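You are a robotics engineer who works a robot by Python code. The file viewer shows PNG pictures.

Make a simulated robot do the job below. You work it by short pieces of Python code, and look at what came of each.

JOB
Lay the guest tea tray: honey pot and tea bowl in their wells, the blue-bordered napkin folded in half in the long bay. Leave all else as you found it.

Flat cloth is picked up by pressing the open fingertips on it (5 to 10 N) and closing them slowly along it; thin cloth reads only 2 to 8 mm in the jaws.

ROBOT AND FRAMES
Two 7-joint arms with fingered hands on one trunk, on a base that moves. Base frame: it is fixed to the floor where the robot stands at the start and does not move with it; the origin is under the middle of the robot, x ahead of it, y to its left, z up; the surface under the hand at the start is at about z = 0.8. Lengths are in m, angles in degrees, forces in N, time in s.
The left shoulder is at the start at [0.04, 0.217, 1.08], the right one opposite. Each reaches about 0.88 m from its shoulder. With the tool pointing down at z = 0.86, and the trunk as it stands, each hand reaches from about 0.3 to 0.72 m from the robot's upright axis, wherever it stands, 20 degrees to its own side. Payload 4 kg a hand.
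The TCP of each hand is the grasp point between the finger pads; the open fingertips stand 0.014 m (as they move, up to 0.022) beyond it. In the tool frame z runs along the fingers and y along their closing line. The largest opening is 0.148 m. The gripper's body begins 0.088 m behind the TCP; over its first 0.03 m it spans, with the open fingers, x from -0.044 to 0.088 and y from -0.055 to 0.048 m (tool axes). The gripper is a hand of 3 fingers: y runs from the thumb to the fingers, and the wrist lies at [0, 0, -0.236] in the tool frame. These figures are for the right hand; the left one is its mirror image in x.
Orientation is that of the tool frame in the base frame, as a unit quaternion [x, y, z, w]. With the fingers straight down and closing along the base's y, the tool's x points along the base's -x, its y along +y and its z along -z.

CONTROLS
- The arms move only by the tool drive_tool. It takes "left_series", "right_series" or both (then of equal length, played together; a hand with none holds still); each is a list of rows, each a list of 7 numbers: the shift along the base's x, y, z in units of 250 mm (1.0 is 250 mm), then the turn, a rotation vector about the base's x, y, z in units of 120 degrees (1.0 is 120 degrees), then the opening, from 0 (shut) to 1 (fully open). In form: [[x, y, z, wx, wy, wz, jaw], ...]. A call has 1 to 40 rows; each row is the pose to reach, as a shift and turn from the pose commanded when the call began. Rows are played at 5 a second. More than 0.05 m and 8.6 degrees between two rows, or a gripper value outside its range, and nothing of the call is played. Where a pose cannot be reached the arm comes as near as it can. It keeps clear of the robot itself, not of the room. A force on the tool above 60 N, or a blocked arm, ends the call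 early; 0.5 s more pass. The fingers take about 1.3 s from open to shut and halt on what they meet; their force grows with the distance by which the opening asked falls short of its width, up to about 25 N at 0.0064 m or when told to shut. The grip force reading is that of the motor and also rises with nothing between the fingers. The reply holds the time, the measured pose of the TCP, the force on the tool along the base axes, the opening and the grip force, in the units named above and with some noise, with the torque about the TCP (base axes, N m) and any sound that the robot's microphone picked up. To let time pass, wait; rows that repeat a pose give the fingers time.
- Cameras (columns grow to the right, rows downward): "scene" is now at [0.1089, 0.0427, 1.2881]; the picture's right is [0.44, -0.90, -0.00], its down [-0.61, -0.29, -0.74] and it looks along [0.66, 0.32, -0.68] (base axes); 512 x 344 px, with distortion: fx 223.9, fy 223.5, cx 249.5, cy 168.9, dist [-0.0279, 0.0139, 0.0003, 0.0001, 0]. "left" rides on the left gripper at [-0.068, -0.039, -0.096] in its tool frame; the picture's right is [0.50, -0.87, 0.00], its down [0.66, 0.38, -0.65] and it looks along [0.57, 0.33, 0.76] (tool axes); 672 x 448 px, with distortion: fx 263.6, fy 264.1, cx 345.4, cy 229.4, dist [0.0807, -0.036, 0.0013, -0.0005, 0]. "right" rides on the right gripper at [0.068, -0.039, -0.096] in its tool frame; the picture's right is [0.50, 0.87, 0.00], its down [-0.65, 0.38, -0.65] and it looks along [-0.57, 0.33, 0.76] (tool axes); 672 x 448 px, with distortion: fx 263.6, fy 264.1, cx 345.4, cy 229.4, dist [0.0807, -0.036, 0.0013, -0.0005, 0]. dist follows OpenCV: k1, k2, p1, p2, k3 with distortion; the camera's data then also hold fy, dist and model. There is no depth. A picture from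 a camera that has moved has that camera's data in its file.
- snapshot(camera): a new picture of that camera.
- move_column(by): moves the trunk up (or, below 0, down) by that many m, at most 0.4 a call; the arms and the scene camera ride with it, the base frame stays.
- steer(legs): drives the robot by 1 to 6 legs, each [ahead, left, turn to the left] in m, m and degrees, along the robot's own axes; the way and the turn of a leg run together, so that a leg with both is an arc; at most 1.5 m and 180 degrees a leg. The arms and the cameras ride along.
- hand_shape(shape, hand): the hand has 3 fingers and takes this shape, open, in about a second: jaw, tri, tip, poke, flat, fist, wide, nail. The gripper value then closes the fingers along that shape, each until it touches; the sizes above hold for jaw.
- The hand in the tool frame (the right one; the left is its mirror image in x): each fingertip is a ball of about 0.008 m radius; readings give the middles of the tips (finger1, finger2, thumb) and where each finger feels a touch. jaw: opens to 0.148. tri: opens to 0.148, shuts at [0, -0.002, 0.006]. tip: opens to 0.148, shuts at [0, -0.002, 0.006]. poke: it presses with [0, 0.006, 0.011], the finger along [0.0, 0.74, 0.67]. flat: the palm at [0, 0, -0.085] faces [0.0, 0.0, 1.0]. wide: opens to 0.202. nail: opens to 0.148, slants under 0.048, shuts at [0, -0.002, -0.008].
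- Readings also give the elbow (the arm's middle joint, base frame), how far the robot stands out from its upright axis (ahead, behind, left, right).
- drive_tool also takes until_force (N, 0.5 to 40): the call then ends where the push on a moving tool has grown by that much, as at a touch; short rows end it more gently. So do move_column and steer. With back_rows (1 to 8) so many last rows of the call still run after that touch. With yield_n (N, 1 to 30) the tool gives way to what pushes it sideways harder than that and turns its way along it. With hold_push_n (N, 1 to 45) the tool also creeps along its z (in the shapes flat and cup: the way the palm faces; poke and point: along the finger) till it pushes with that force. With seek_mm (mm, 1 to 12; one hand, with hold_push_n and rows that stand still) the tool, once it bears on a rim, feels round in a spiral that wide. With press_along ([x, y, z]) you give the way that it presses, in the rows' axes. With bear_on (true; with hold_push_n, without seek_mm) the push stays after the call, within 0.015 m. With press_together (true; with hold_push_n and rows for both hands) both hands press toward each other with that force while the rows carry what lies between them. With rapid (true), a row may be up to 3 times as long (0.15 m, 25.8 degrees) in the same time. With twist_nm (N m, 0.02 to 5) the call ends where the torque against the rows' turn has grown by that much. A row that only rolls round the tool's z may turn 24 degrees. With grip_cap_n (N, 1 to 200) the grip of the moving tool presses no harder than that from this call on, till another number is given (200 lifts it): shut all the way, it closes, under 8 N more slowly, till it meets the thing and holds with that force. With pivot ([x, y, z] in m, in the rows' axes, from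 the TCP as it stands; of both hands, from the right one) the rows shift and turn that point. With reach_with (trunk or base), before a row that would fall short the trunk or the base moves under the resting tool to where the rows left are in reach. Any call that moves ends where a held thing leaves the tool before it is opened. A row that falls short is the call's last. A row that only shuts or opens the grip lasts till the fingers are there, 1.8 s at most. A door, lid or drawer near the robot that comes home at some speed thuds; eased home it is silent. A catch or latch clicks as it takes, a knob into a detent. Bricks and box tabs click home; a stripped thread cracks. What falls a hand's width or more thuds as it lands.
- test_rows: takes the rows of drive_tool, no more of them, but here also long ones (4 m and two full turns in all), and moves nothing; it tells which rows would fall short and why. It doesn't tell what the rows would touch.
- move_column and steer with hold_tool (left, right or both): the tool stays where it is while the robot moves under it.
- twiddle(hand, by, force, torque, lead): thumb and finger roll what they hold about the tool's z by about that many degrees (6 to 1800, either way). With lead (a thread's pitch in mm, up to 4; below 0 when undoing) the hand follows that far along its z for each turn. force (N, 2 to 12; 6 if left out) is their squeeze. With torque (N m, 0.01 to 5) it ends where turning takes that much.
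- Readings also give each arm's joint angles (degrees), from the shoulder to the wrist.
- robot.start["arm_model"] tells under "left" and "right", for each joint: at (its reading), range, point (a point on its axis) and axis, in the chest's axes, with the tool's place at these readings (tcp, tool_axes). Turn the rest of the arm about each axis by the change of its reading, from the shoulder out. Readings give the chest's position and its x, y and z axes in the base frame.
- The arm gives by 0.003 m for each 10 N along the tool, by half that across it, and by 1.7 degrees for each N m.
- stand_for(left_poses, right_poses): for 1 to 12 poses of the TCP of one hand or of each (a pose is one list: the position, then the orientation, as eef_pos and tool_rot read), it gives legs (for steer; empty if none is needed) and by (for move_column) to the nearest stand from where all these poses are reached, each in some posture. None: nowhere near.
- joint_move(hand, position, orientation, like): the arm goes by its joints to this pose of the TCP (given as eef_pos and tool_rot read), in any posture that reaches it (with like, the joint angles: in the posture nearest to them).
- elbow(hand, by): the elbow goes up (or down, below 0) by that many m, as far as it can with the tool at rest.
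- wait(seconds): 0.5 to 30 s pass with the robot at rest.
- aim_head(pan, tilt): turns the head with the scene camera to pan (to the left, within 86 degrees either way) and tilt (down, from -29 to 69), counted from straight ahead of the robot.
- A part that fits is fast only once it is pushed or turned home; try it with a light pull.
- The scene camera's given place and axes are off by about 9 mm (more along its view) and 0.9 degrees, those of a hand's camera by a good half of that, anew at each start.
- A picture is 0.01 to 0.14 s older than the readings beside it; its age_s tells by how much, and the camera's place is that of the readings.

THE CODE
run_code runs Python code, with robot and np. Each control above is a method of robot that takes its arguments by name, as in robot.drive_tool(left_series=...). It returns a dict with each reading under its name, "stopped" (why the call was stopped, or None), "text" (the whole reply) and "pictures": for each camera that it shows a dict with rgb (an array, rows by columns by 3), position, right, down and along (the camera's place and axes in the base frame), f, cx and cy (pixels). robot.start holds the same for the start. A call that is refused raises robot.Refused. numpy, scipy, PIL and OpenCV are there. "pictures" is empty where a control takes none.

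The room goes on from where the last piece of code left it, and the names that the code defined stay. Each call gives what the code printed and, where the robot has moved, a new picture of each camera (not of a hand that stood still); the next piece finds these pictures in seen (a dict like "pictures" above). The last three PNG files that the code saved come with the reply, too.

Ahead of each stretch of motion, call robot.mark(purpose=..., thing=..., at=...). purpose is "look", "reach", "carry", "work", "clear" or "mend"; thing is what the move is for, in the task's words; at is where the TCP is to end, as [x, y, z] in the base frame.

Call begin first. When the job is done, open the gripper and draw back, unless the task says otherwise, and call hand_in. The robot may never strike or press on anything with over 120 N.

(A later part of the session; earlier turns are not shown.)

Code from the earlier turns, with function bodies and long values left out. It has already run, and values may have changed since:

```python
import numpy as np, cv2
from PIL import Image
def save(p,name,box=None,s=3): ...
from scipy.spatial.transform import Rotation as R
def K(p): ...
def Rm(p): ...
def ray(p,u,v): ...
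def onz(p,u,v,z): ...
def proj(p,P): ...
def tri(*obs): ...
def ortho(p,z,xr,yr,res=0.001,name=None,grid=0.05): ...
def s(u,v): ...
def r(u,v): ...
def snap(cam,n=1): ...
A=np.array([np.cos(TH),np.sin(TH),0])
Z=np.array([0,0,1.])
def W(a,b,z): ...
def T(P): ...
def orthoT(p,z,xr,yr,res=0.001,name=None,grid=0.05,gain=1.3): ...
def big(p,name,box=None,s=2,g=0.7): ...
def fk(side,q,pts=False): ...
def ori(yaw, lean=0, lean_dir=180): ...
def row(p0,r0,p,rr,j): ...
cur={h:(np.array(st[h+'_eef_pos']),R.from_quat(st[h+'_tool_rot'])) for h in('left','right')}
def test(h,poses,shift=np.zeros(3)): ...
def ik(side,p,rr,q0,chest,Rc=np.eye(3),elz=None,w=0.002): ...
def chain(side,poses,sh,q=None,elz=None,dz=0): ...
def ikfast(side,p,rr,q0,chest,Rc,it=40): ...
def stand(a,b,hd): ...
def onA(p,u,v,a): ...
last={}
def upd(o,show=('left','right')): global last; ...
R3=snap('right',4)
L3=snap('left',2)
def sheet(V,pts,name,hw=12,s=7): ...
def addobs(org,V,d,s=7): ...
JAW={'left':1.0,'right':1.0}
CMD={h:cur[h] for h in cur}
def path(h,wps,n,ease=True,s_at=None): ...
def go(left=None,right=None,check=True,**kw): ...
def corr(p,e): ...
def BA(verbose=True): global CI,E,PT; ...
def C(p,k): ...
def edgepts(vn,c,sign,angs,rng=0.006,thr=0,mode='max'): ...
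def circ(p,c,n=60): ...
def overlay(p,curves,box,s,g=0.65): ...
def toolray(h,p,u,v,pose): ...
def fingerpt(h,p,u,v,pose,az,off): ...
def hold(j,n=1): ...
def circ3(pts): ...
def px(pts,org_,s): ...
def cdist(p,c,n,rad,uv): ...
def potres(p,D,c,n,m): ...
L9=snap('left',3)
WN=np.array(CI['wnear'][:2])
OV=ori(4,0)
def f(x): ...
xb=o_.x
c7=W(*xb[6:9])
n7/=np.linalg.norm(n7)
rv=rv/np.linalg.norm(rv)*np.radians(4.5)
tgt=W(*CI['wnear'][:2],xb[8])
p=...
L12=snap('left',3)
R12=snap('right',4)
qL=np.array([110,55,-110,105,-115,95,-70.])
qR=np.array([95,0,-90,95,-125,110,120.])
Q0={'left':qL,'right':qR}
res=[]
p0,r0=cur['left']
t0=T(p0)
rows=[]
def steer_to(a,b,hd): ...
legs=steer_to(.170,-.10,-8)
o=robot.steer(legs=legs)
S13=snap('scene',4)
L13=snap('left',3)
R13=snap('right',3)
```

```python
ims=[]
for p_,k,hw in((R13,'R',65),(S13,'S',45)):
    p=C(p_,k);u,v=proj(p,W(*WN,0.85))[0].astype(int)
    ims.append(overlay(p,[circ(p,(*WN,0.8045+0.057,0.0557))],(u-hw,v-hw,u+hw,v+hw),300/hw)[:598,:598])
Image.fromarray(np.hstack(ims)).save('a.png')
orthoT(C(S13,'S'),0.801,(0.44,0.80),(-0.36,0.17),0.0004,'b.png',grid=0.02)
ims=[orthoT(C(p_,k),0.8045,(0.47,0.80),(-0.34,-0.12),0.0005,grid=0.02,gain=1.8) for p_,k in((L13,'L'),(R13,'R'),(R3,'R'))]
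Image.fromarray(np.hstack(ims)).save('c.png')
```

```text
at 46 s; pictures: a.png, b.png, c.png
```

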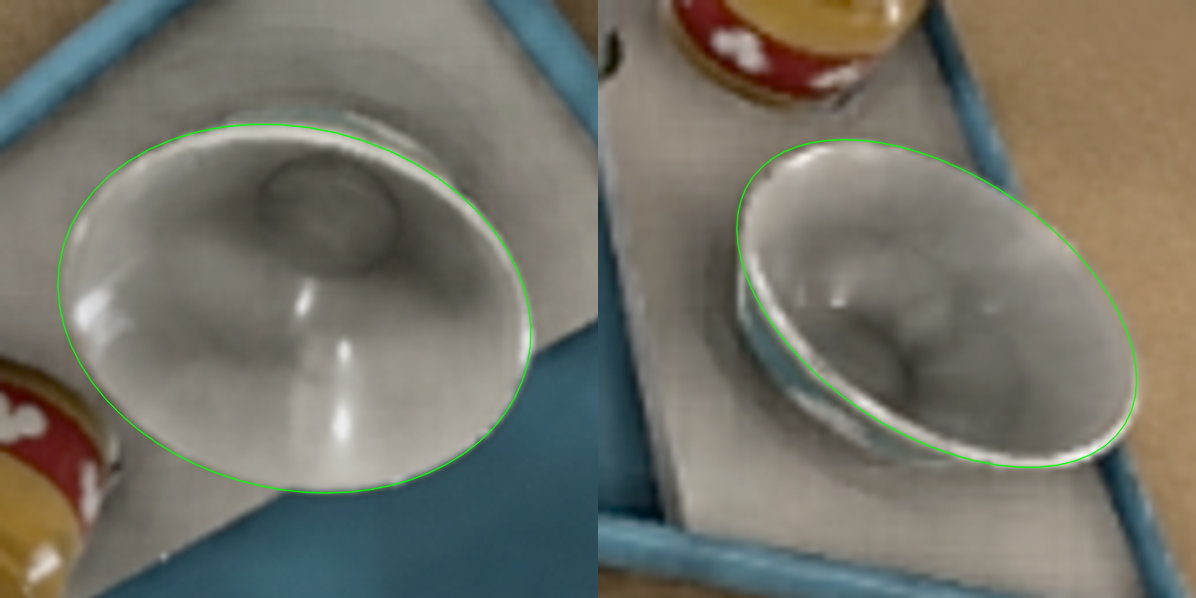

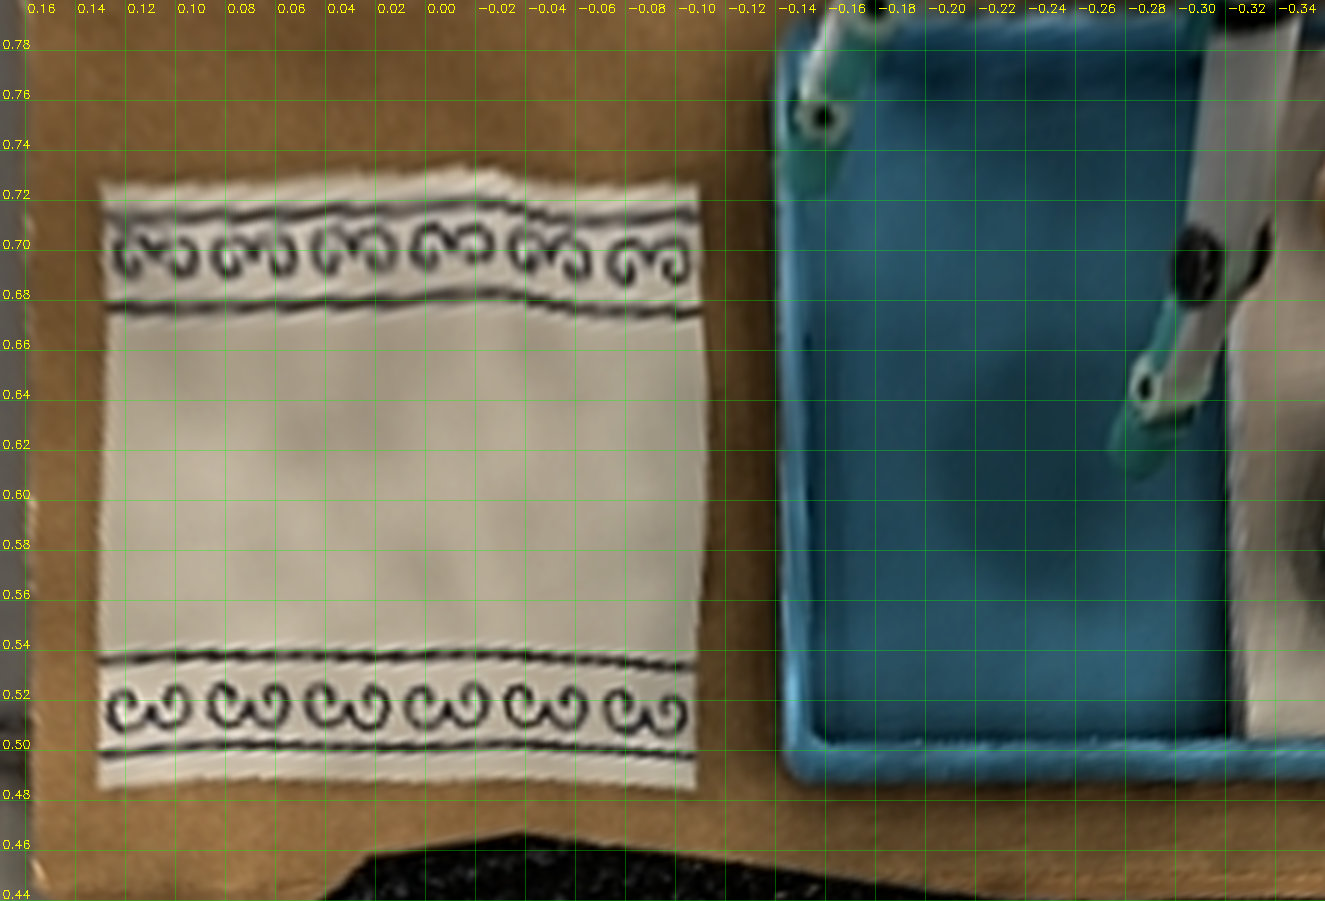

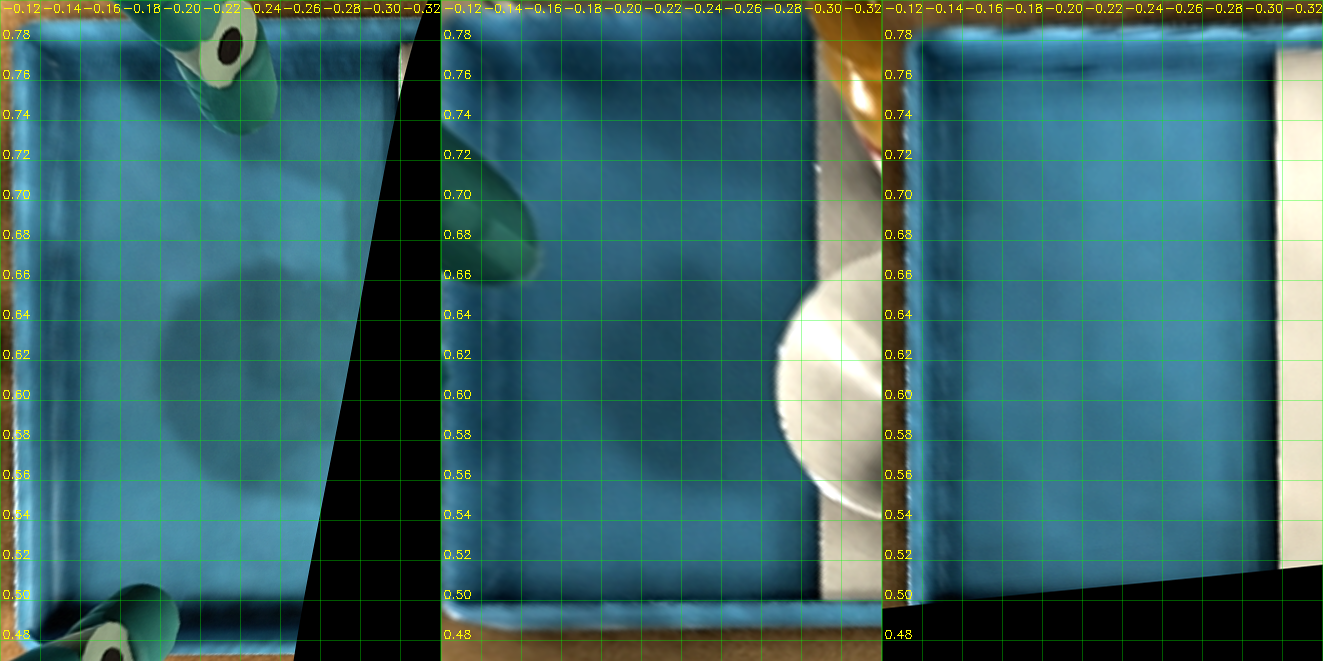

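```python
for h in cur: CMD[h]=cur[h]
OLn=ori(60);ORn=ori(120);J0=0.046/0.148
PL=np.array([.7195,.0105]);PR=np.array([.4925,.0110])
rl=path('left',[(W(.70,-.06,.89),ori(50),0.45),(W(*PL,.836),OLn,J0)],18,s_at=[.55,1])
rr_=path('right',[(W(.475,-.25,.95),ORn,0.65),(W(.49,-.045,.878),ORn,0.38),(W(*PR,.836),ORn,J0)],18)
robot.mark(purpose='reach',thing='napkin',at=list(W(*PL,.814)))
o=go(rl,rr_);print(o['left_fingertips'],o['right_fingertips'])
S14=snap('scene',4);L14=snap('left',3);R14=snap('right',3)
def tips(h,o=None):
    o=o or last;return np.array([T(cur[h][0]+cur[h][1].apply(t)) for t in o[h+'_fingertips']])
print(tips('left'),tips('right'))
ims=[orthoT(C(L14,'L'),0.801,(0.60,0.78),(-0.12,0.14),0.0004,grid=0.02,gain=1.3),orthoT(C(R14,'R'),0.801,(0.44,0.62),(-0.12,0.14),0.0004,grid=0.02,gain=1.3)]
Image.fromarray(np.vstack(ims)).save('a.png')
```

```text
t 50.8 stopped: None base [0.1942, -0.0233, 15.8] chest [0.1973, -0.0195, 1.0847]
left T [0.7182 0.0098 0.8367] yaw 60.0 z [-0.002 -0.004 -1.   ] F [-0.5, -0.1, 0.1] tq [-0.02, 0.01, 0.02] w 0.0454 gf 0.0 q [85.1, 35.4, -84.2, 94.2, -131.5, 113.8, -91.0] elb [0.573 0.253 1.062]
right T [0.4925 0.0122 0.8356] yaw 120.3 z [-0.002  0.004 -1.   ] F [-0.1, 0.5, -0.4] tq [0.0, -0.04, 0.02] w 0.0454 gf 0.0 q [94.5, -12.1, -96.2, 102.9, -117.6, 98.4, 136.5] elb [ 0.539 -0.262  1.107]
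   left joints allow a turn about the tool's z of : [90.0, -280.0]
   right joints allow a turn about the tool's z of : [60.0, -310.0]
  err mm [-1.3 -0.7  0.7] deg 0.23
  err mm [ 0.   1.2 -0.4] deg 0.4
[[-0.0273, 0.0157, 0.0057], [0.0276, 0.0158, 0.0057], [0.0, -0.0312, 0.0061]] [[0.0271, 0.0147, 0.0063], [-0.0266, 0.0147, 0.0061], [-0.0002, -0.0302, 0.0057]]
[[ 0.7497  0.0098  0.8309]
 [ 0.7022  0.0373  0.8309]
 [ 0.7026 -0.0172  0.8307]] [[ 0.4617  0.0112  0.8294]
 [ 0.5081  0.0383  0.8296]
 [ 0.5079 -0.0138  0.8298]]
at 51 s; pictures: scene, right, left, a.png
```

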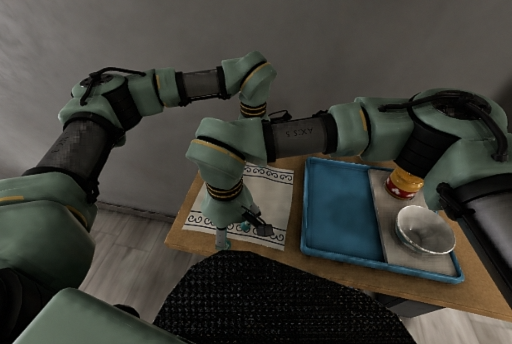

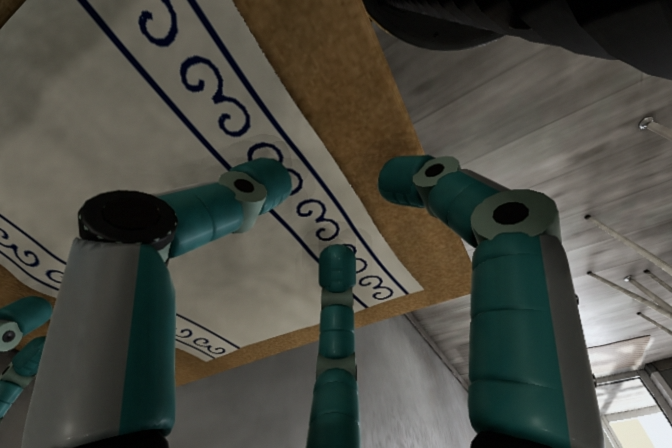

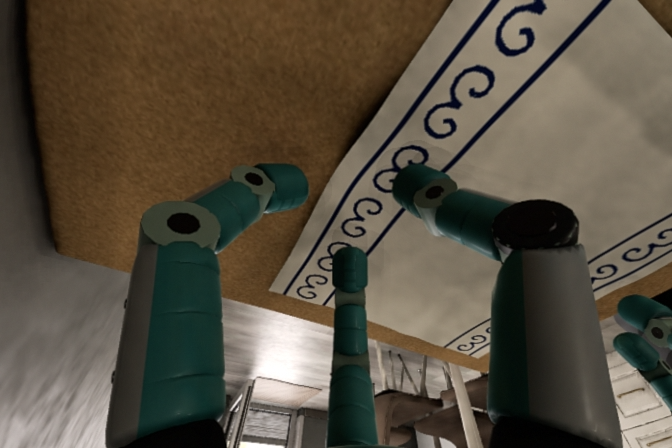

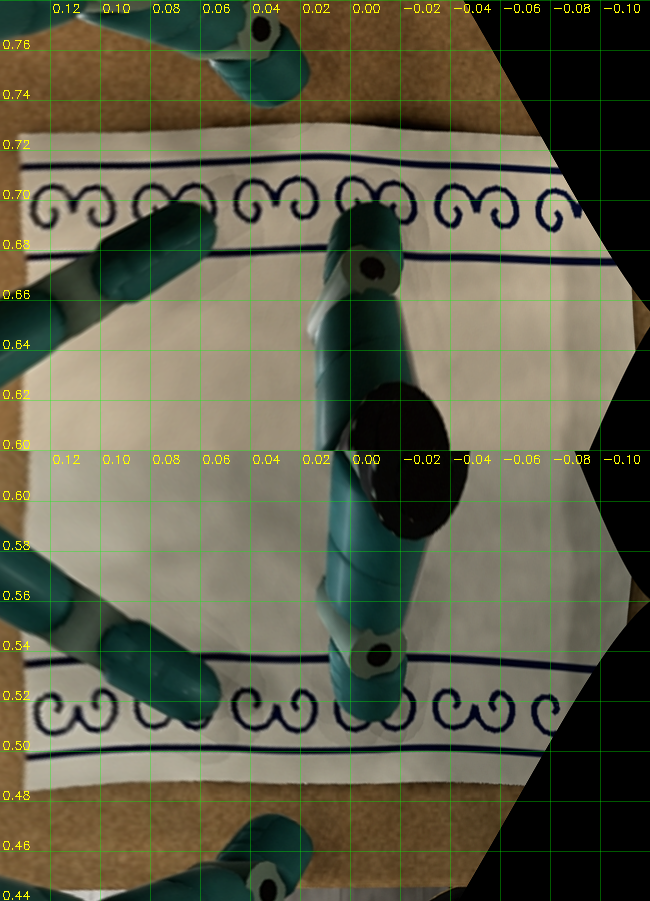

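```python
for h in cur: CMD[h]=cur[h]
PL=np.array([.7192,.0102]);PR=np.array([.4945,.0101])
o=go(path('left',[(W(*PL,.8165),OLn,J0)],4),path('right',[(W(*PR,.8165),ORn,J0)],4))
def pinchrows(sgn,j0,n=12,pre=6,post=3,shift=0.0125):
    rows=[[0,0,0,0,0,0,j0] for _ in range(pre)]
    for i in range(1,n+1):
        u=i/n;d=sgn*shift*min(1,u*1.08)*A/0.25;rows.append([float(d[0]),float(d[1]),0,0,0,0,float(j0*(1-u))])
    return rows+[list(rows[-1]) for _ in range(post)]
robot.mark(purpose='work',thing='napkin',at=list(W(PL[0]-.0125,PL[1],.813)))
o=go(pinchrows(-1,J0),pinchrows(+1,J0),hold_push_n=7)
print(o['text']);print(tips('left'),tips('right'))
S15=snap('scene',3);L15=snap('left',3);R15=snap('right',3)
big(L15,'a.png',(180,60,520,340),3.5);big(R15,'b.png',(170,60,510,340),3.5)
```

```text
t 52.3 stopped: None base [0.1942, -0.0233, 15.8] chest [0.1972, -0.0195, 1.0847]
left T [0.7188 0.011  0.815 ] yaw 60.0 z [-0.003  0.004 -1.   ] F [0.1, -0.5, -0.5] tq [0.01, -0.01, 0.0] w 0.0454 gf 0.0 q [83.1, 35.1, -84.8, 93.5, -132.2, 111.8, -90.5] elb [0.573 0.252 1.051]
right T [0.4947 0.0101 0.816 ] yaw 119.5 z [-0.004  0.004 -1.   ] F [0.1, -0.2, -0.7] tq [0.0, 0.02, -0.02] w 0.0454 gf 0.0 q [92.5, -12.0, -98.1, 102.7, -119.2, 97.1, 137.5] elb [ 0.541 -0.264  1.097]
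   left joints allow a turn about the tool's z of : [90.0, -280.0]
   right joints allow a turn about the tool's z of : [60.0, -310.0]
  err mm [-0.4  0.8 -1.5] deg 0.26
  err mm [ 0.2  0.  -0.5] deg 0.57
t 57.5 stopped: None base [0.1943, -0.0233, 15.8] chest [0.1978, -0.0204, 1.0848]
left T [0.7083 0.0103 0.8158] yaw 60.0 z [ 0.006 -0.001 -1.   ] F [2.3, 0.6, 2.7] tq [-0.02, 0.0, 0.0] w 0.0012 gf 25.1 q [82.6, 36.2, -84.7, 96.7, -132.6, 111.5, -88.1] elb [0.571 0.258 1.048]
right T [0.5081 0.0079 0.8177] yaw 119.5 z [ 0.004 -0.002 -1.   ] F [4.2, -4.8, 11.4] tq [-0.19, -0.16, -0.03] w 0.0001 gf 9.5 q [93.0, -11.7, -98.3, 100.4, -118.6, 97.1, 135.0] elb [ 0.54  -0.266  1.101]
   left_mean force : [0.86, -1.02, 7.17]
   right_mean force : [1.88, -2.28, 10.56]
   left joints allow a turn about the tool's z of : [90.0, -280.0]
   right joints allow a turn about the tool's z of : [60.0, -310.0]
  err mm [0. 0. 0.] deg 0.0
  err mm [0. 0. 0.] deg 0.0
time_s: 57.5
left_eef_pos: [0.6444, 0.2941, 0.8158]
left_tool_rot: [0.055, 0.998, 0.001, 0.003]
left_ft_force: [2.3, 0.6, 2.7]
left_mean force: [0.86, -1.02, 7.17]
left_wrist_torque: [-0.02, 0.0, 0.0]
left_width: 0.0012
left_finger_force: 25.1
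left_shape: jaw
left_fingertips: [[-0.0029, -0.0009, 0.0047], [0.0032, 0.0012, 0.0055], [-0.0006, -0.0078, 0.004]]
left_joint angles: [82.6, 36.2, -84.7, 96.7, -132.6, 111.5, -88.1]
left_elbow: [0.4189, 0.4652, 1.0482]
right_eef_pos: [0.4621, 0.2115, 0.8177]
right_tool_rot: [-0.448, 0.894, -0.001, 0.002]
right_ft_force: [4.2, -4.8, 11.4]
right_mean force: [1.88, -2.28, 10.56]
right_wrist_torque: [-0.19, -0.16, -0.03]
right_width: 0.0001
right_finger_force: 9.5
right_shape: jaw
right_fingertips: [[0.0061, 0.0026, 0.0084], [-0.0038, 0.0007, 0.0079], [-0.0006, -0.0107, 0.0091]]
right_joint angles: [93.0, -11.7, -98.3, 100.4, -118.6, 97.1, 135.0]
right_elbow: [0.6018, -0.0266, 1.1007]
left joints allow a turn about the tool's z of: [90.0, -280.0]
right joints allow a turn about the tool's z of: [60.0, -310.0]
trunk travel left (down, up): [-0.254, 0.252]
robot x, y, heading: [0.1943, -0.0233, 15.8]
stands out: [0.593, 0.276, 0.477, 0.281]
chest position: [0.1978, -0.0204, 1.0848]
chest axes: [[0.9623, 0.2719, -0.0043], [-0.272, 0.9623, -0.0005], [0.004, 0.0016, 1.0]]
head pan, tilt: [19.9, 47.9]
[[0.7104 0.008  0.8111]
 [0.7061 0.0129 0.8103]
 [0.7049 0.0032 0.8118]] [[ 0.5016  0.0072  0.8093]
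 [ 0.5111  0.0104  0.8098]
 [ 0.514  -0.0011  0.8086]]
at 58 s; pictures: scene, right, left, a.png, b.png
```

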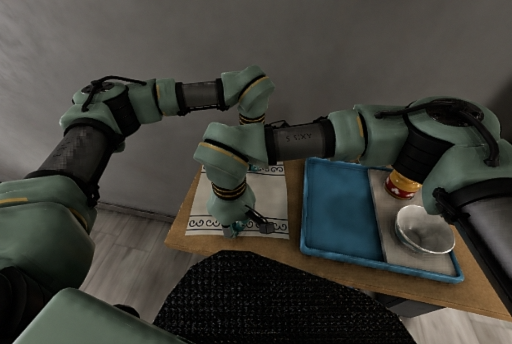

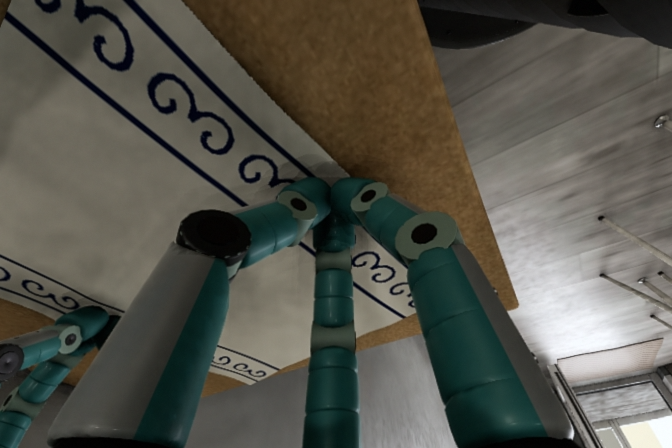

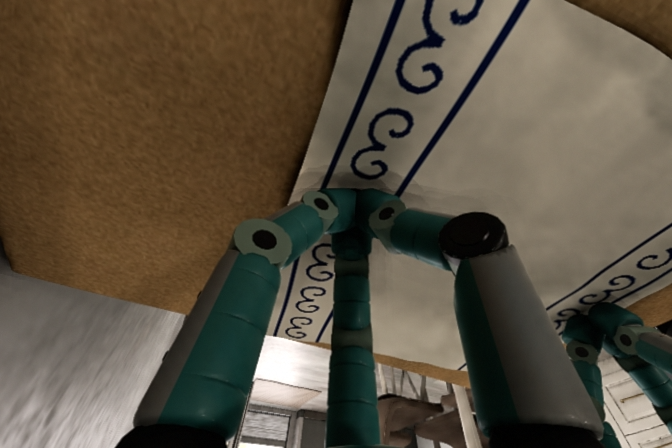

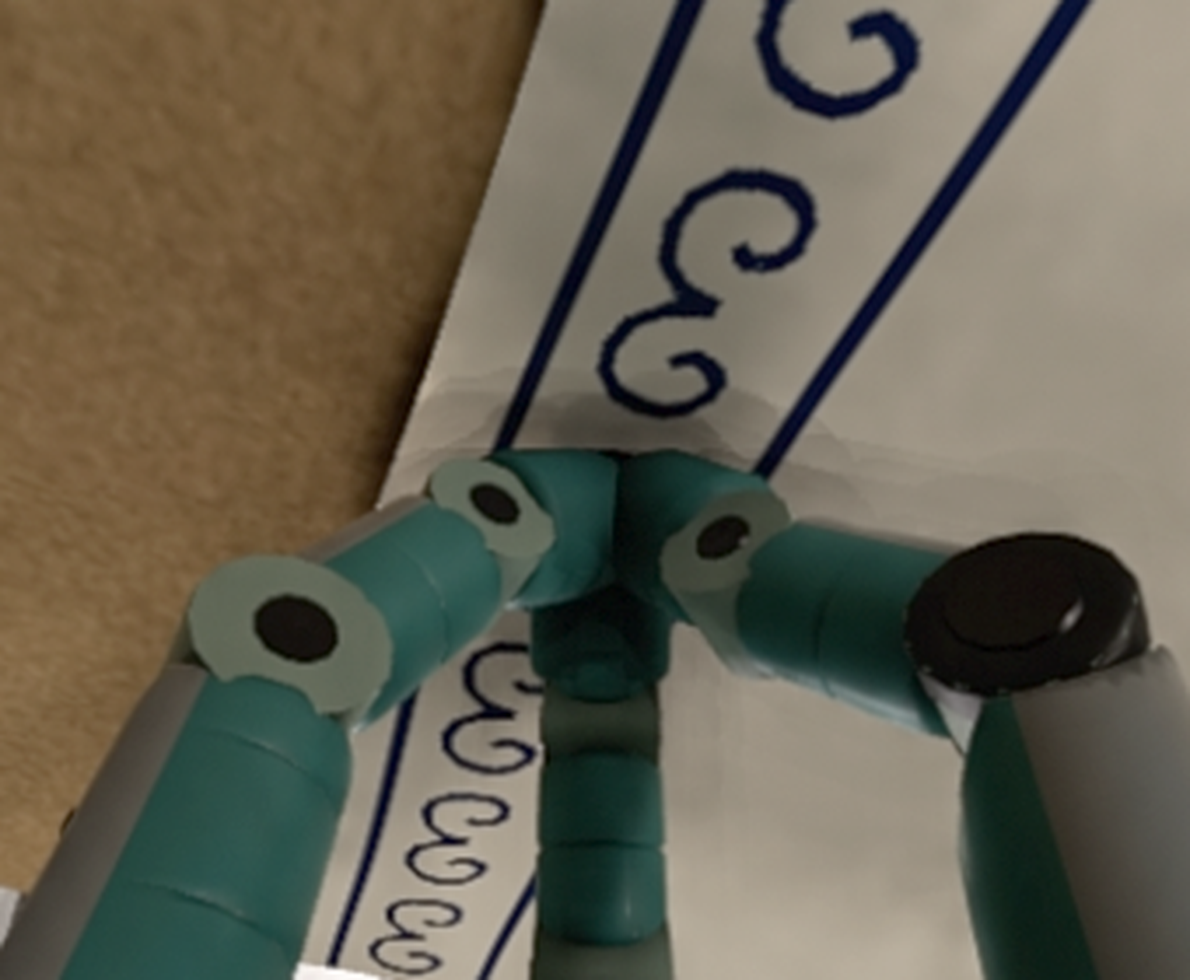

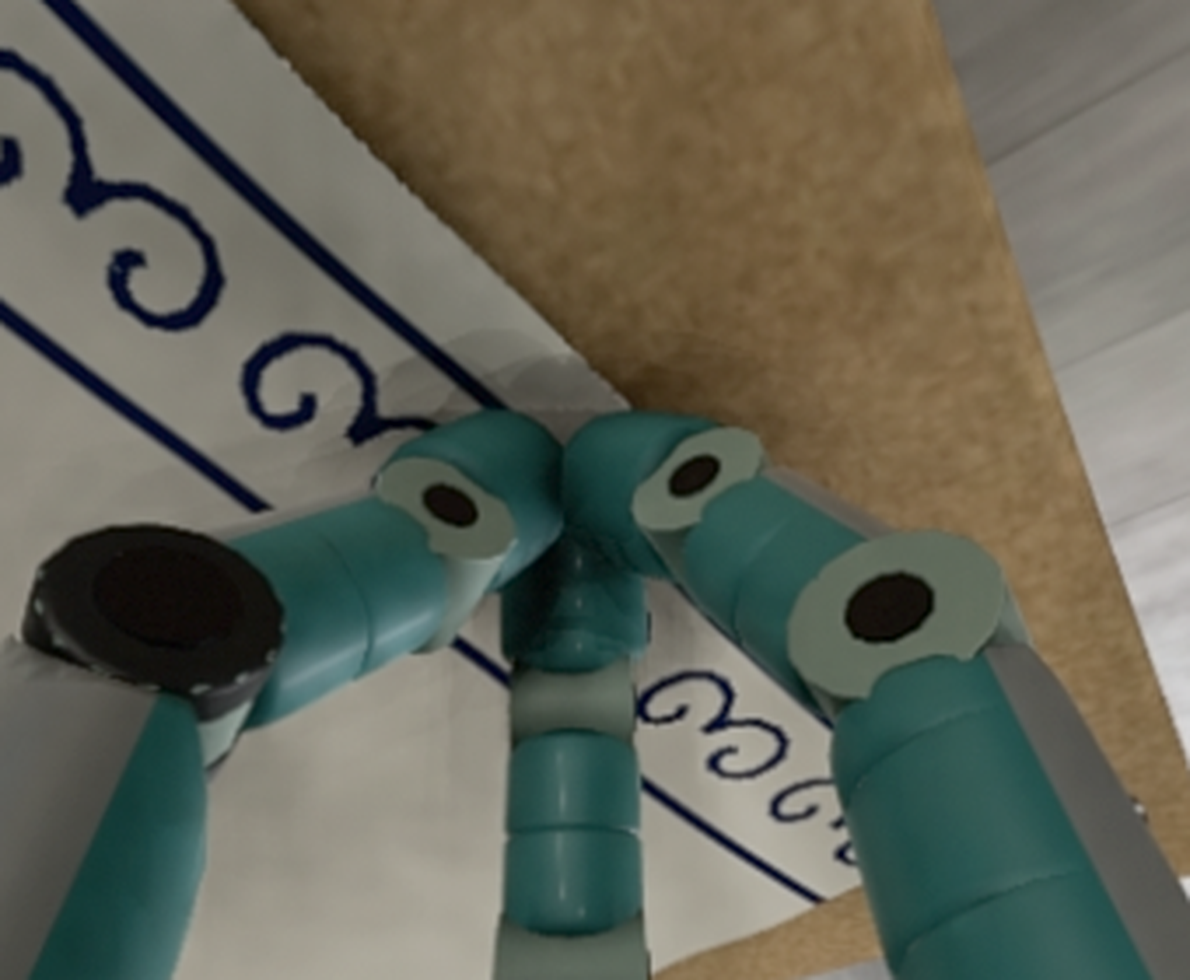

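```python
ims=[orthoT(C(p_,k),0.801,(0.44,0.78),(-0.15,0.18),0.0005,grid=0.02,gain=1.4) for p_,k in((L15,'L'),(R15,'R'))]
Image.fromarray(np.hstack(ims)).save('a.png')
orthoT(C(S15,'S'),0.801,(0.44,0.78),(-0.15,0.18),0.0005,'b.png',grid=0.02)
a=Image.fromarray((255*(R15['rgb']/255.)**.6).astype(np.uint8)).crop((0,240,200,420)).resize((700,630),Image.BICUBIC)
b=Image.fromarray((255*(L15['rgb']/255.)**.6).astype(np.uint8)).crop((472,240,672,420)).resize((700,630),Image.BICUBIC)
Image.fromarray(np.hstack([a,b])).save('c.png')
```

```text
at 58 s; pictures: a.png, b.png, c.png
```

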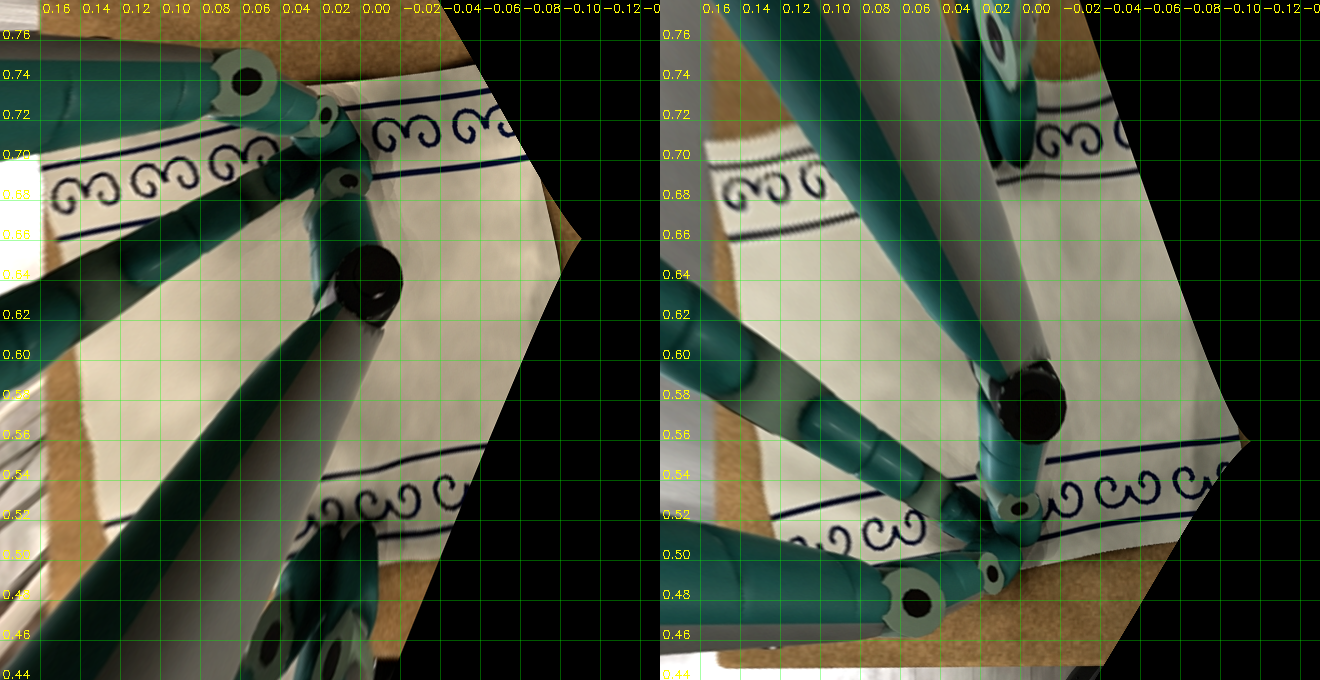

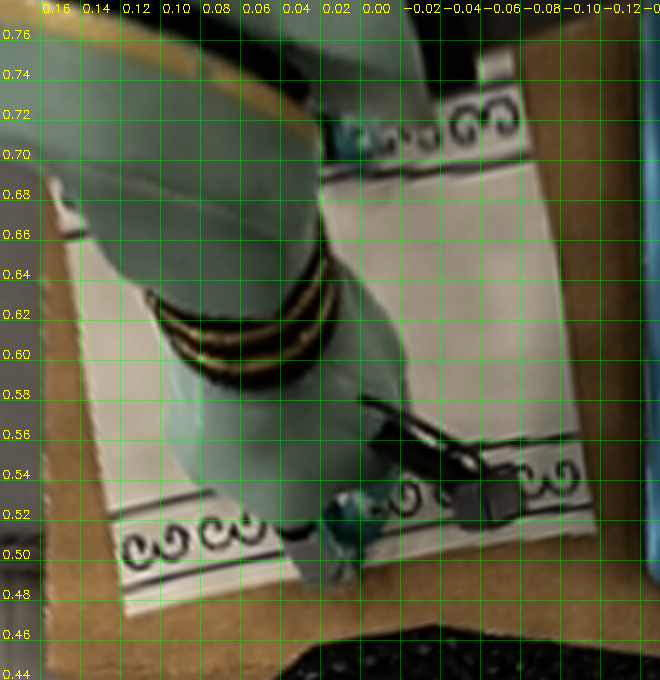

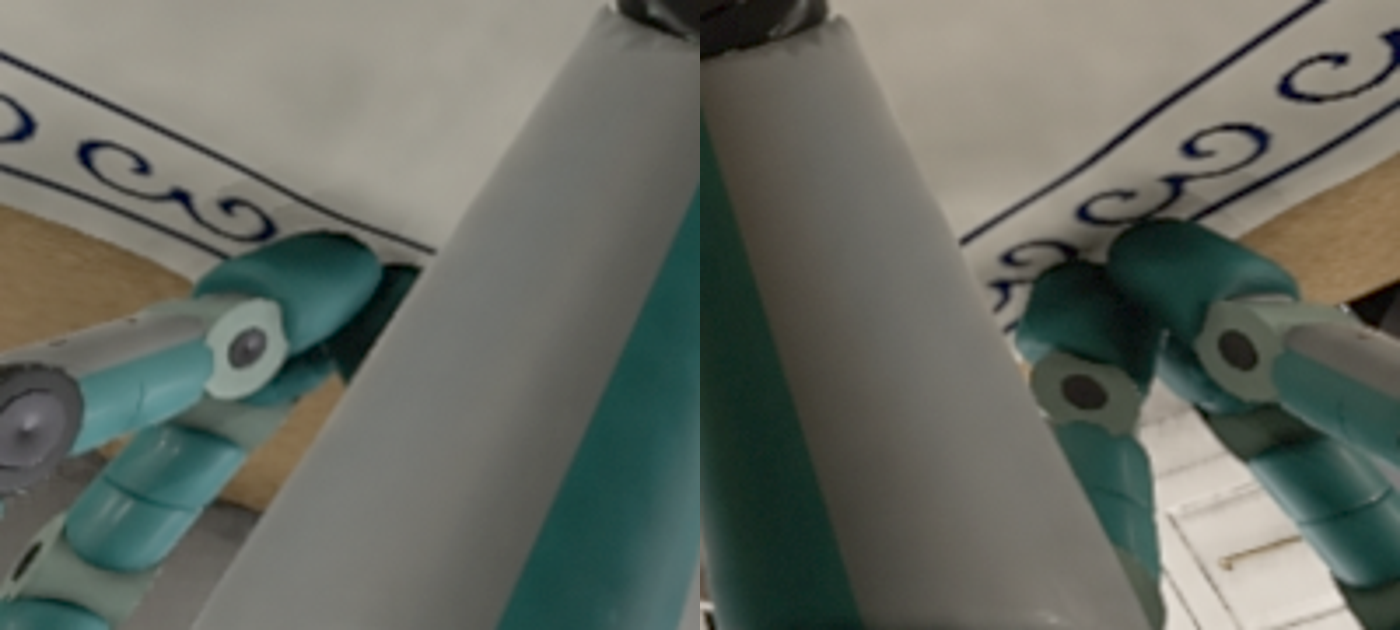

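```python
for h in cur: CMD[h]=cur[h]
robot.mark(purpose='work',thing='napkin',at=list(cur['left'][0]+[0,0,.02]))
up=[[0,0,dz/.25,0,0,0,0] for dz in(.003,.008,.014,.02)]
o=go(up,up);print(o['left_fingertips'],o['right_fingertips'])
S16=snap('scene',3);L16=snap('left',3);R16=snap('right',3)
ims=[orthoT(C(p_,k),0.801,(0.44,0.78),(-0.15,0.18),0.0005,grid=0.02,gain=1.4) for p_,k in((L16,'L'),(R16,'R'))]
Image.fromarray(np.hstack(ims)).save('a.png')
```

```text
t 59.0 stopped: None base [0.1942, -0.0233, 15.8] chest [0.1977, -0.0203, 1.0842]
left T [0.706  0.0107 0.8307] yaw 60.0 z [ 0.003  0.001 -1.   ] F [0.7, -0.2, 0.0] tq [-0.01, 0.01, -0.02] w 0.0012 gf 24.9 q [84.9, 36.1, -84.8, 97.1, -131.4, 113.2, -88.6] elb [0.574 0.256 1.063]
right T [0.5057 0.0095 0.8335] yaw 119.5 z [-0.     0.002 -1.   ] F [0.1, 1.1, 0.8] tq [0.0, -0.01, -0.03] w 0.0001 gf 25.3 q [94.7, -11.5, -96.7, 101.0, -117.2, 98.1, 134.6] elb [ 0.538 -0.265  1.112]
   left joints allow a turn about the tool's z of : [90.0, -280.0]
   right joints allow a turn about the tool's z of : [70.0, -310.0]
  err mm [-2.3  0.5 -5.1] deg 0.23
  err mm [-2.5  1.6 -4.2] deg 0.32
[[-0.0029, -0.0009, 0.0047], [0.0032, 0.0012, 0.0055], [-0.0006, -0.0078, 0.004]] [[0.0052, 0.0034, 0.0062], [-0.0051, 0.0029, 0.0074], [-0.0005, -0.0064, 0.0069]]
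at 62 s; pictures: scene, right, left, a.png
```

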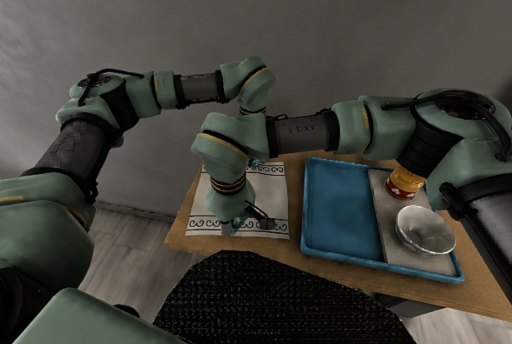

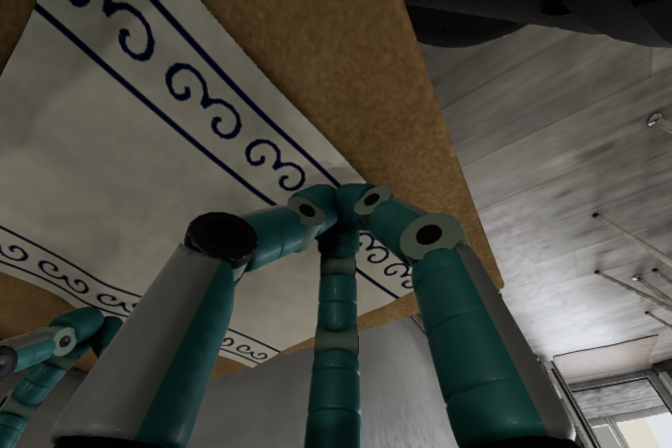

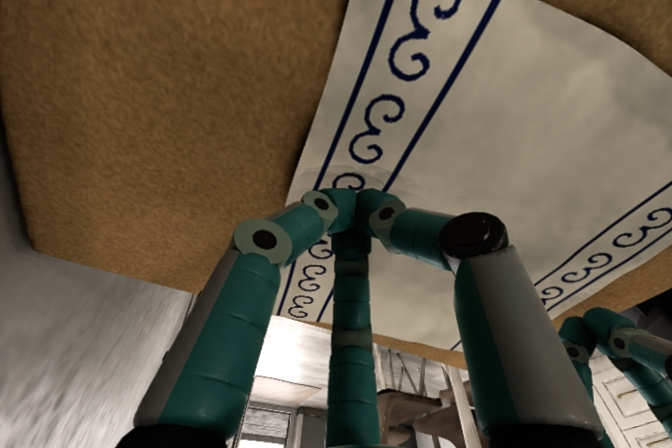

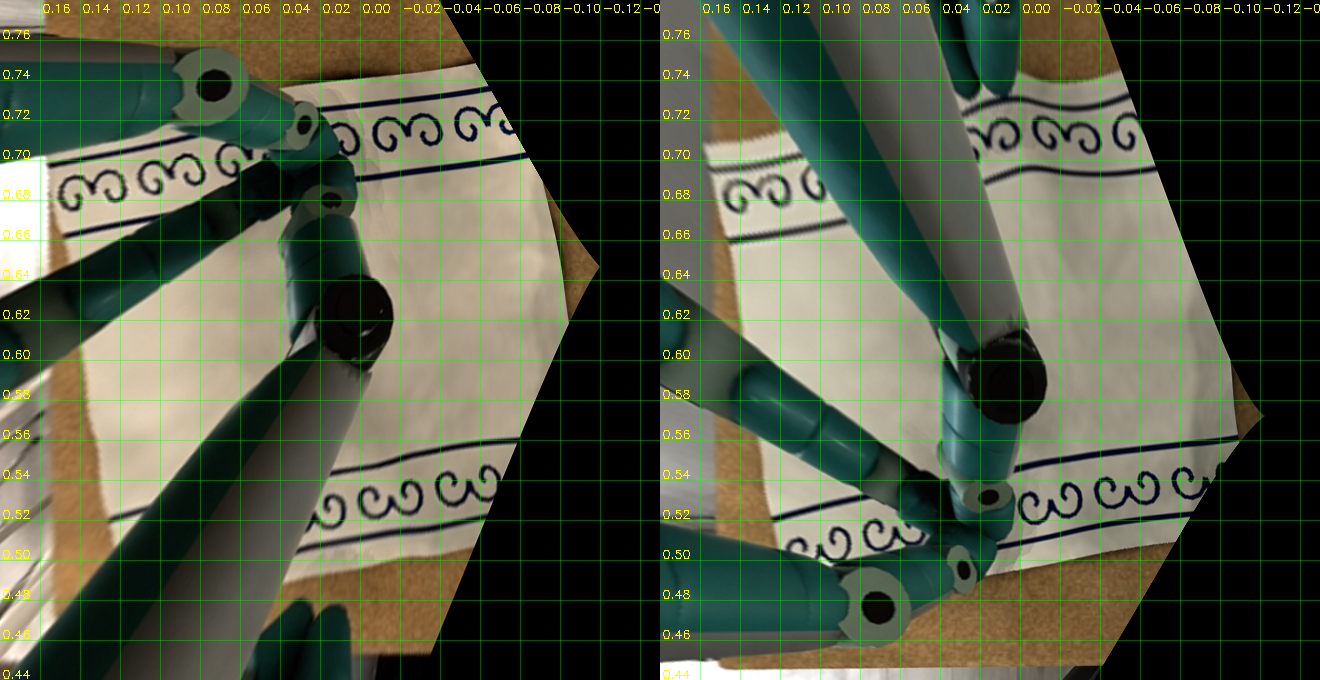

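```python
for h in cur: CMD[h]=cur[h]
ang=9.6;U=np.array([np.cos(np.radians(ang)),np.sin(np.radians(ang))]);U3=W(*U,0)
hemN=np.array([.494,.0005]);hemF=np.array([.732,.041])
W1=0.093;J1=W1/.148;r1=W1/2+.008;dd=0.026
PR=hemN+(dd-r1/2)*U;PL=hemF-(dd-r1/2)*U
OLn=ori(60+ang,1,180+ang);ORn=ori(120+ang,1,ang)
robot.mark(purpose='mend',thing='napkin',at=list(W(*PL,.815)))
def pre(h,P,O):
    t=T(cur[h][0]);return path(h,[(W(*(t[:2]*.15+P*.85),.831),O,J1*.95),(W(*P,.818),O,J1)],8,s_at=[.7,1])
o=go(pre('left',PL,OLn),pre('right',PR,ORn))
o=go(hold(J1,7),hold(J1,7),hold_push_n=9,bear_on=True)
for h in cur: print(h,'tips',tips(h),'F',T(o[h+'_mean force']),'torque about fold line, across',np.array(o[h+'_wrist_torque'])@U3,np.array(o[h+'_wrist_torque'])@np.cross(Z,U3))
L17=snap('left',1);R17=snap('right',1)
ims=[orthoT(C(p_,k),0.801,(0.44,0.78),(-0.15,0.18),0.0005,grid=0.02,gain=1.4) for p_,k in((L17,'L'),(R17,'R'))]
Image.fromarray(np.hstack(ims)).save('a.png')
```

```text
t 65.3 stopped: None base [0.1942, -0.0233, 15.8] chest [0.1977, -0.0202, 1.0842]
left T [0.7345 0.0405 0.8189] yaw 69.7 z [ 0.019  0.005 -1.   ] F [0.5, -0.3, -0.5] tq [0.02, 0.01, 0.02] w 0.0922 gf 0.1 q [83.4, 38.1, -84.4, 91.9, -132.5, 111.3, -85.2] elb [0.57  0.268 1.055]
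right T [0.493  0.0001 0.8193] yaw 129.6 z [-0.013 -0.006 -1.   ] F [0.1, 1.2, 0.3] tq [-0.01, 0.0, 0.0] w 0.0926 gf 0.1 q [93.8, -10.9, -98.7, 103.8, -117.1, 95.9, 127.6] elb [ 0.538 -0.27   1.106]
   left joints allow a turn about the tool's z of : [90.0, -280.0]
   right joints allow a turn about the tool's z of : [70.0, -300.0]
  err mm [ 1.3 -0.7  0.9] deg 0.22
  err mm [ 0.3 -0.2  1.3] deg 0.28
t 66.8 stopped: None base [0.1942, -0.0233, 15.8] chest [0.1953, -0.0218, 1.0847]
left T [0.7337 0.0402 0.8146] yaw 69.7 z [ 0.009  0.007 -1.   ] F [0.4, 0.7, 9.5] tq [0.06, 0.36, -0.07] w 0.0922 gf 0.1 q [83.0, 37.7, -84.8, 90.9, -132.4, 111.0, -85.6] elb [0.566 0.266 1.052]
right T [0.4935 0.0019 0.8144] yaw 129.6 z [-0.007  0.007 -1.   ] F [-0.1, -1.9, 8.4] tq [0.33, -0.02, -0.01] w 0.0926 gf 0.2 q [93.2, -10.8, -99.0, 104.0, -117.9, 95.2, 128.1] elb [ 0.541 -0.271  1.103]
   left_mean force : [0.12, 0.32, 6.17]
   left_still pressing with : 9
   right_mean force : [0.16, -0.4, 6.51]
   right_still pressing with : 9
   left joints allow a turn about the tool's z of : [90.0, -280.0]
   right joints allow a turn about the tool's z of : [70.0, -300.0]
  err mm [0. 0. 0.] deg 0.0
  err mm [0. 0. 0.] deg 0.0
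left tips [[ 0.7873  0.0497  0.8094]
 [ 0.6999  0.0829  0.8095]
 [ 0.7149 -0.0107  0.8082]] F [0.2385 0.2448 6.17  ] torque about fold line, across 0.24779665616142363 0.26794928101268944
right tips [[ 0.4398 -0.0078  0.8086]
 [ 0.5121  0.0528  0.8086]
 [ 0.5283 -0.0402  0.808 ]] F [-0.0143 -0.4306  6.51  ] torque about fold line, across 0.2648359728915666 -0.19789367716674888
at 67 s; pictures: scene, right, left, a.png
```

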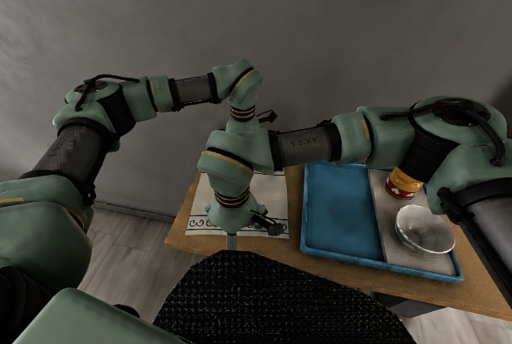

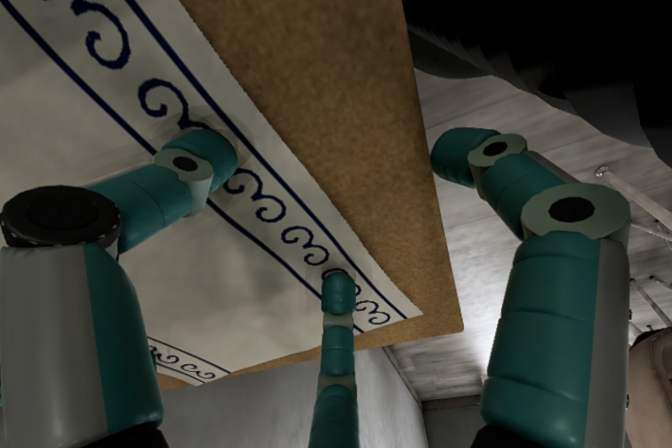

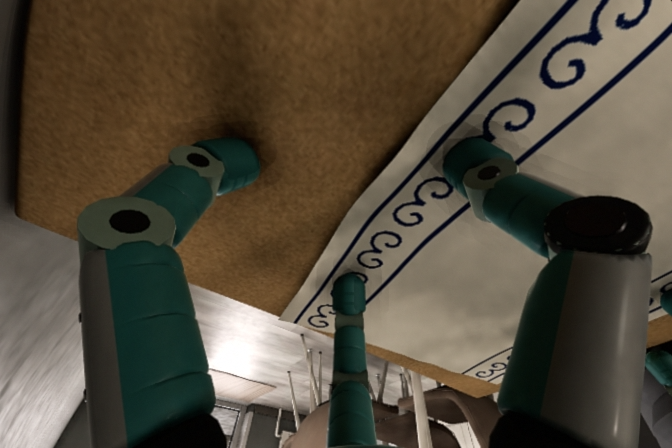

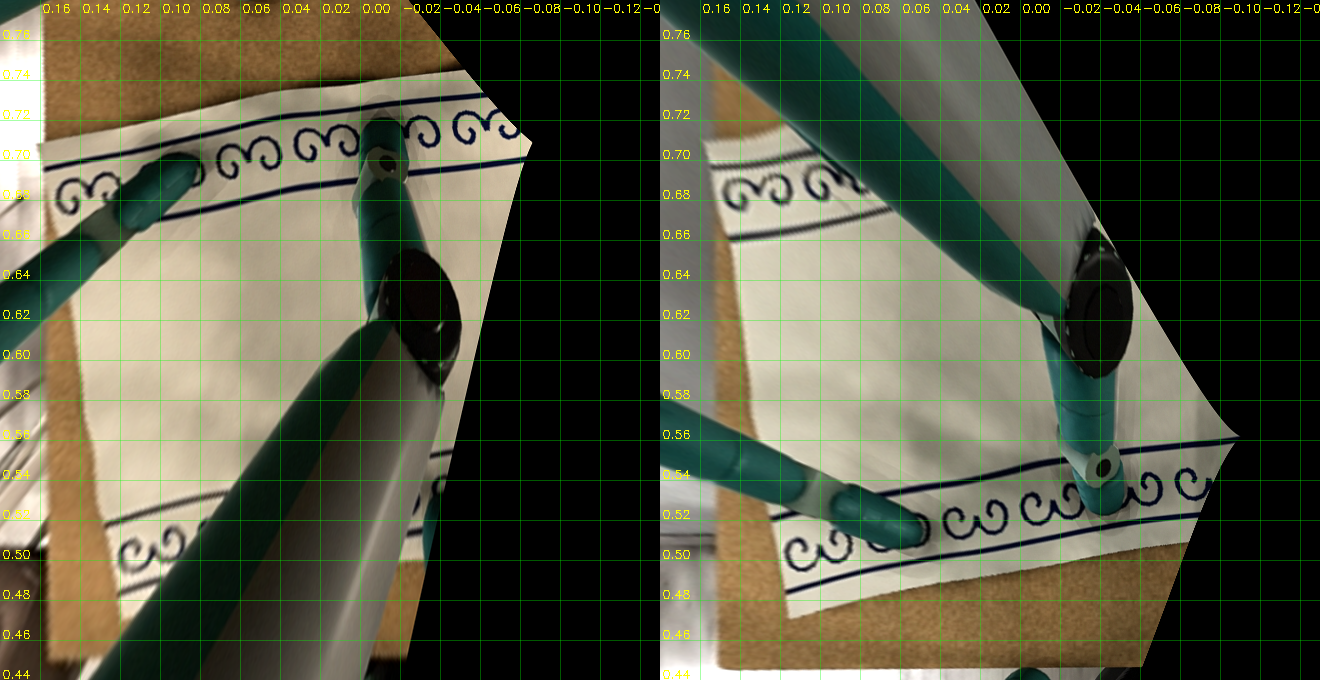

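```python
def closerows(sgn,w0,w1,n,roll=0,pre=0,post=0,k=0.26):
    rv=U3*np.radians(roll)/np.radians(120)
    rows=[[0,0,0,*map(float,rv),w0/.148] for _ in range(pre)]
    for i in range(1,n+1):
        w=w0+(w1-w0)*i/n;d=sgn*k*(w0-w)*U3/0.25;rows.append([float(d[0]),float(d[1]),0,*map(float,rv),float(w/.148)])
    return rows+[list(rows[-1]) for _ in range(post)]
robot.mark(purpose='work',thing='napkin',at=list(cur['left'][0]-0.024*U3))
o=go(closerows(-1,W1,0.063,9,0.6,3,1),closerows(+1,W1,0.063,9,0.6,3,1),hold_push_n=9,bear_on=True)
def rep(o):
    for h in cur: print(h,'tips',tips(h).round(4).tolist(),'F',T(o[h+'_ft_force']).round(1),'torque about fold line, across',round(np.array(o[h+'_wrist_torque'])@U3,2),round(np.array(o[h+'_wrist_torque'])@np.cross(Z,U3),2))
rep(o)
def both(Lp,Rp,name='a.png',z=0.801,xr=(0.44,0.78),yr=(-0.15,0.18)):
    Image.fromarray(np.hstack([orthoT(C(p_,k),z,xr,yr,0.0005,grid=0.02,gain=1.4) for p_,k in((Lp,'L'),(Rp,'R'))])).save(name)
both(o['pictures']['left'],o['pictures']['right'])
```

```text
t 74.7 stopped: None base [0.1943, -0.0233, 15.8] chest [0.1975, -0.0202, 1.0863]
left T [0.7285 0.0398 0.816 ] yaw 69.9 z [ 0.015  0.011 -1.   ] F [2.0, 3.0, 11.2] tq [-0.07, 0.15, 0.04] w 0.0628 gf 0.0 q [83.1, 38.2, -84.9, 93.1, -132.8, 111.2, -83.9] elb [0.565 0.268 1.051]
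right T [0.5008 0.0025 0.8105] yaw 129.5 z [-0.015  0.004 -1.   ] F [0.2, 0.2, 0.1] tq [0.02, -0.05, 0.01] w 0.0404 gf 9.3 q [92.8, -10.7, -99.5, 102.2, -117.5, 94.9, 126.4] elb [ 0.541 -0.273  1.101]
   left_still pressing with : 9
   right_still pressing with : 9
   left joints allow a turn about the tool's z of : [100.0, -270.0]
   right joints allow a turn about the tool's z of : [70.0, -300.0]
  err mm [0. 0. 0.] deg 0.0
  err mm [0. 0. 0.] deg 0.0
left tips [[0.7687, 0.0468, 0.81], [0.7026, 0.0704, 0.8102], [0.716, 0.0034, 0.809]] F [ 3.   1.9 11.2] torque about fold line, across 0.02 0.16
right tips [[0.4915, 0.0013, 0.8161], [0.5032, 0.0095, 0.8155], [0.5113, -0.0105, 0.8125]] F [0.3 0.1 0.1] torque about fold line, across -0.01 -0.05
Traceback (most recent call last):
  File "code36", line 15, in <module>
    both(o['pictures']['left'],o['pictures']['right'])
         ~~~~~~~~~~~~~^^^^^^^^
KeyError: 'left'
at 75 s; pictures: scene, right, left
```

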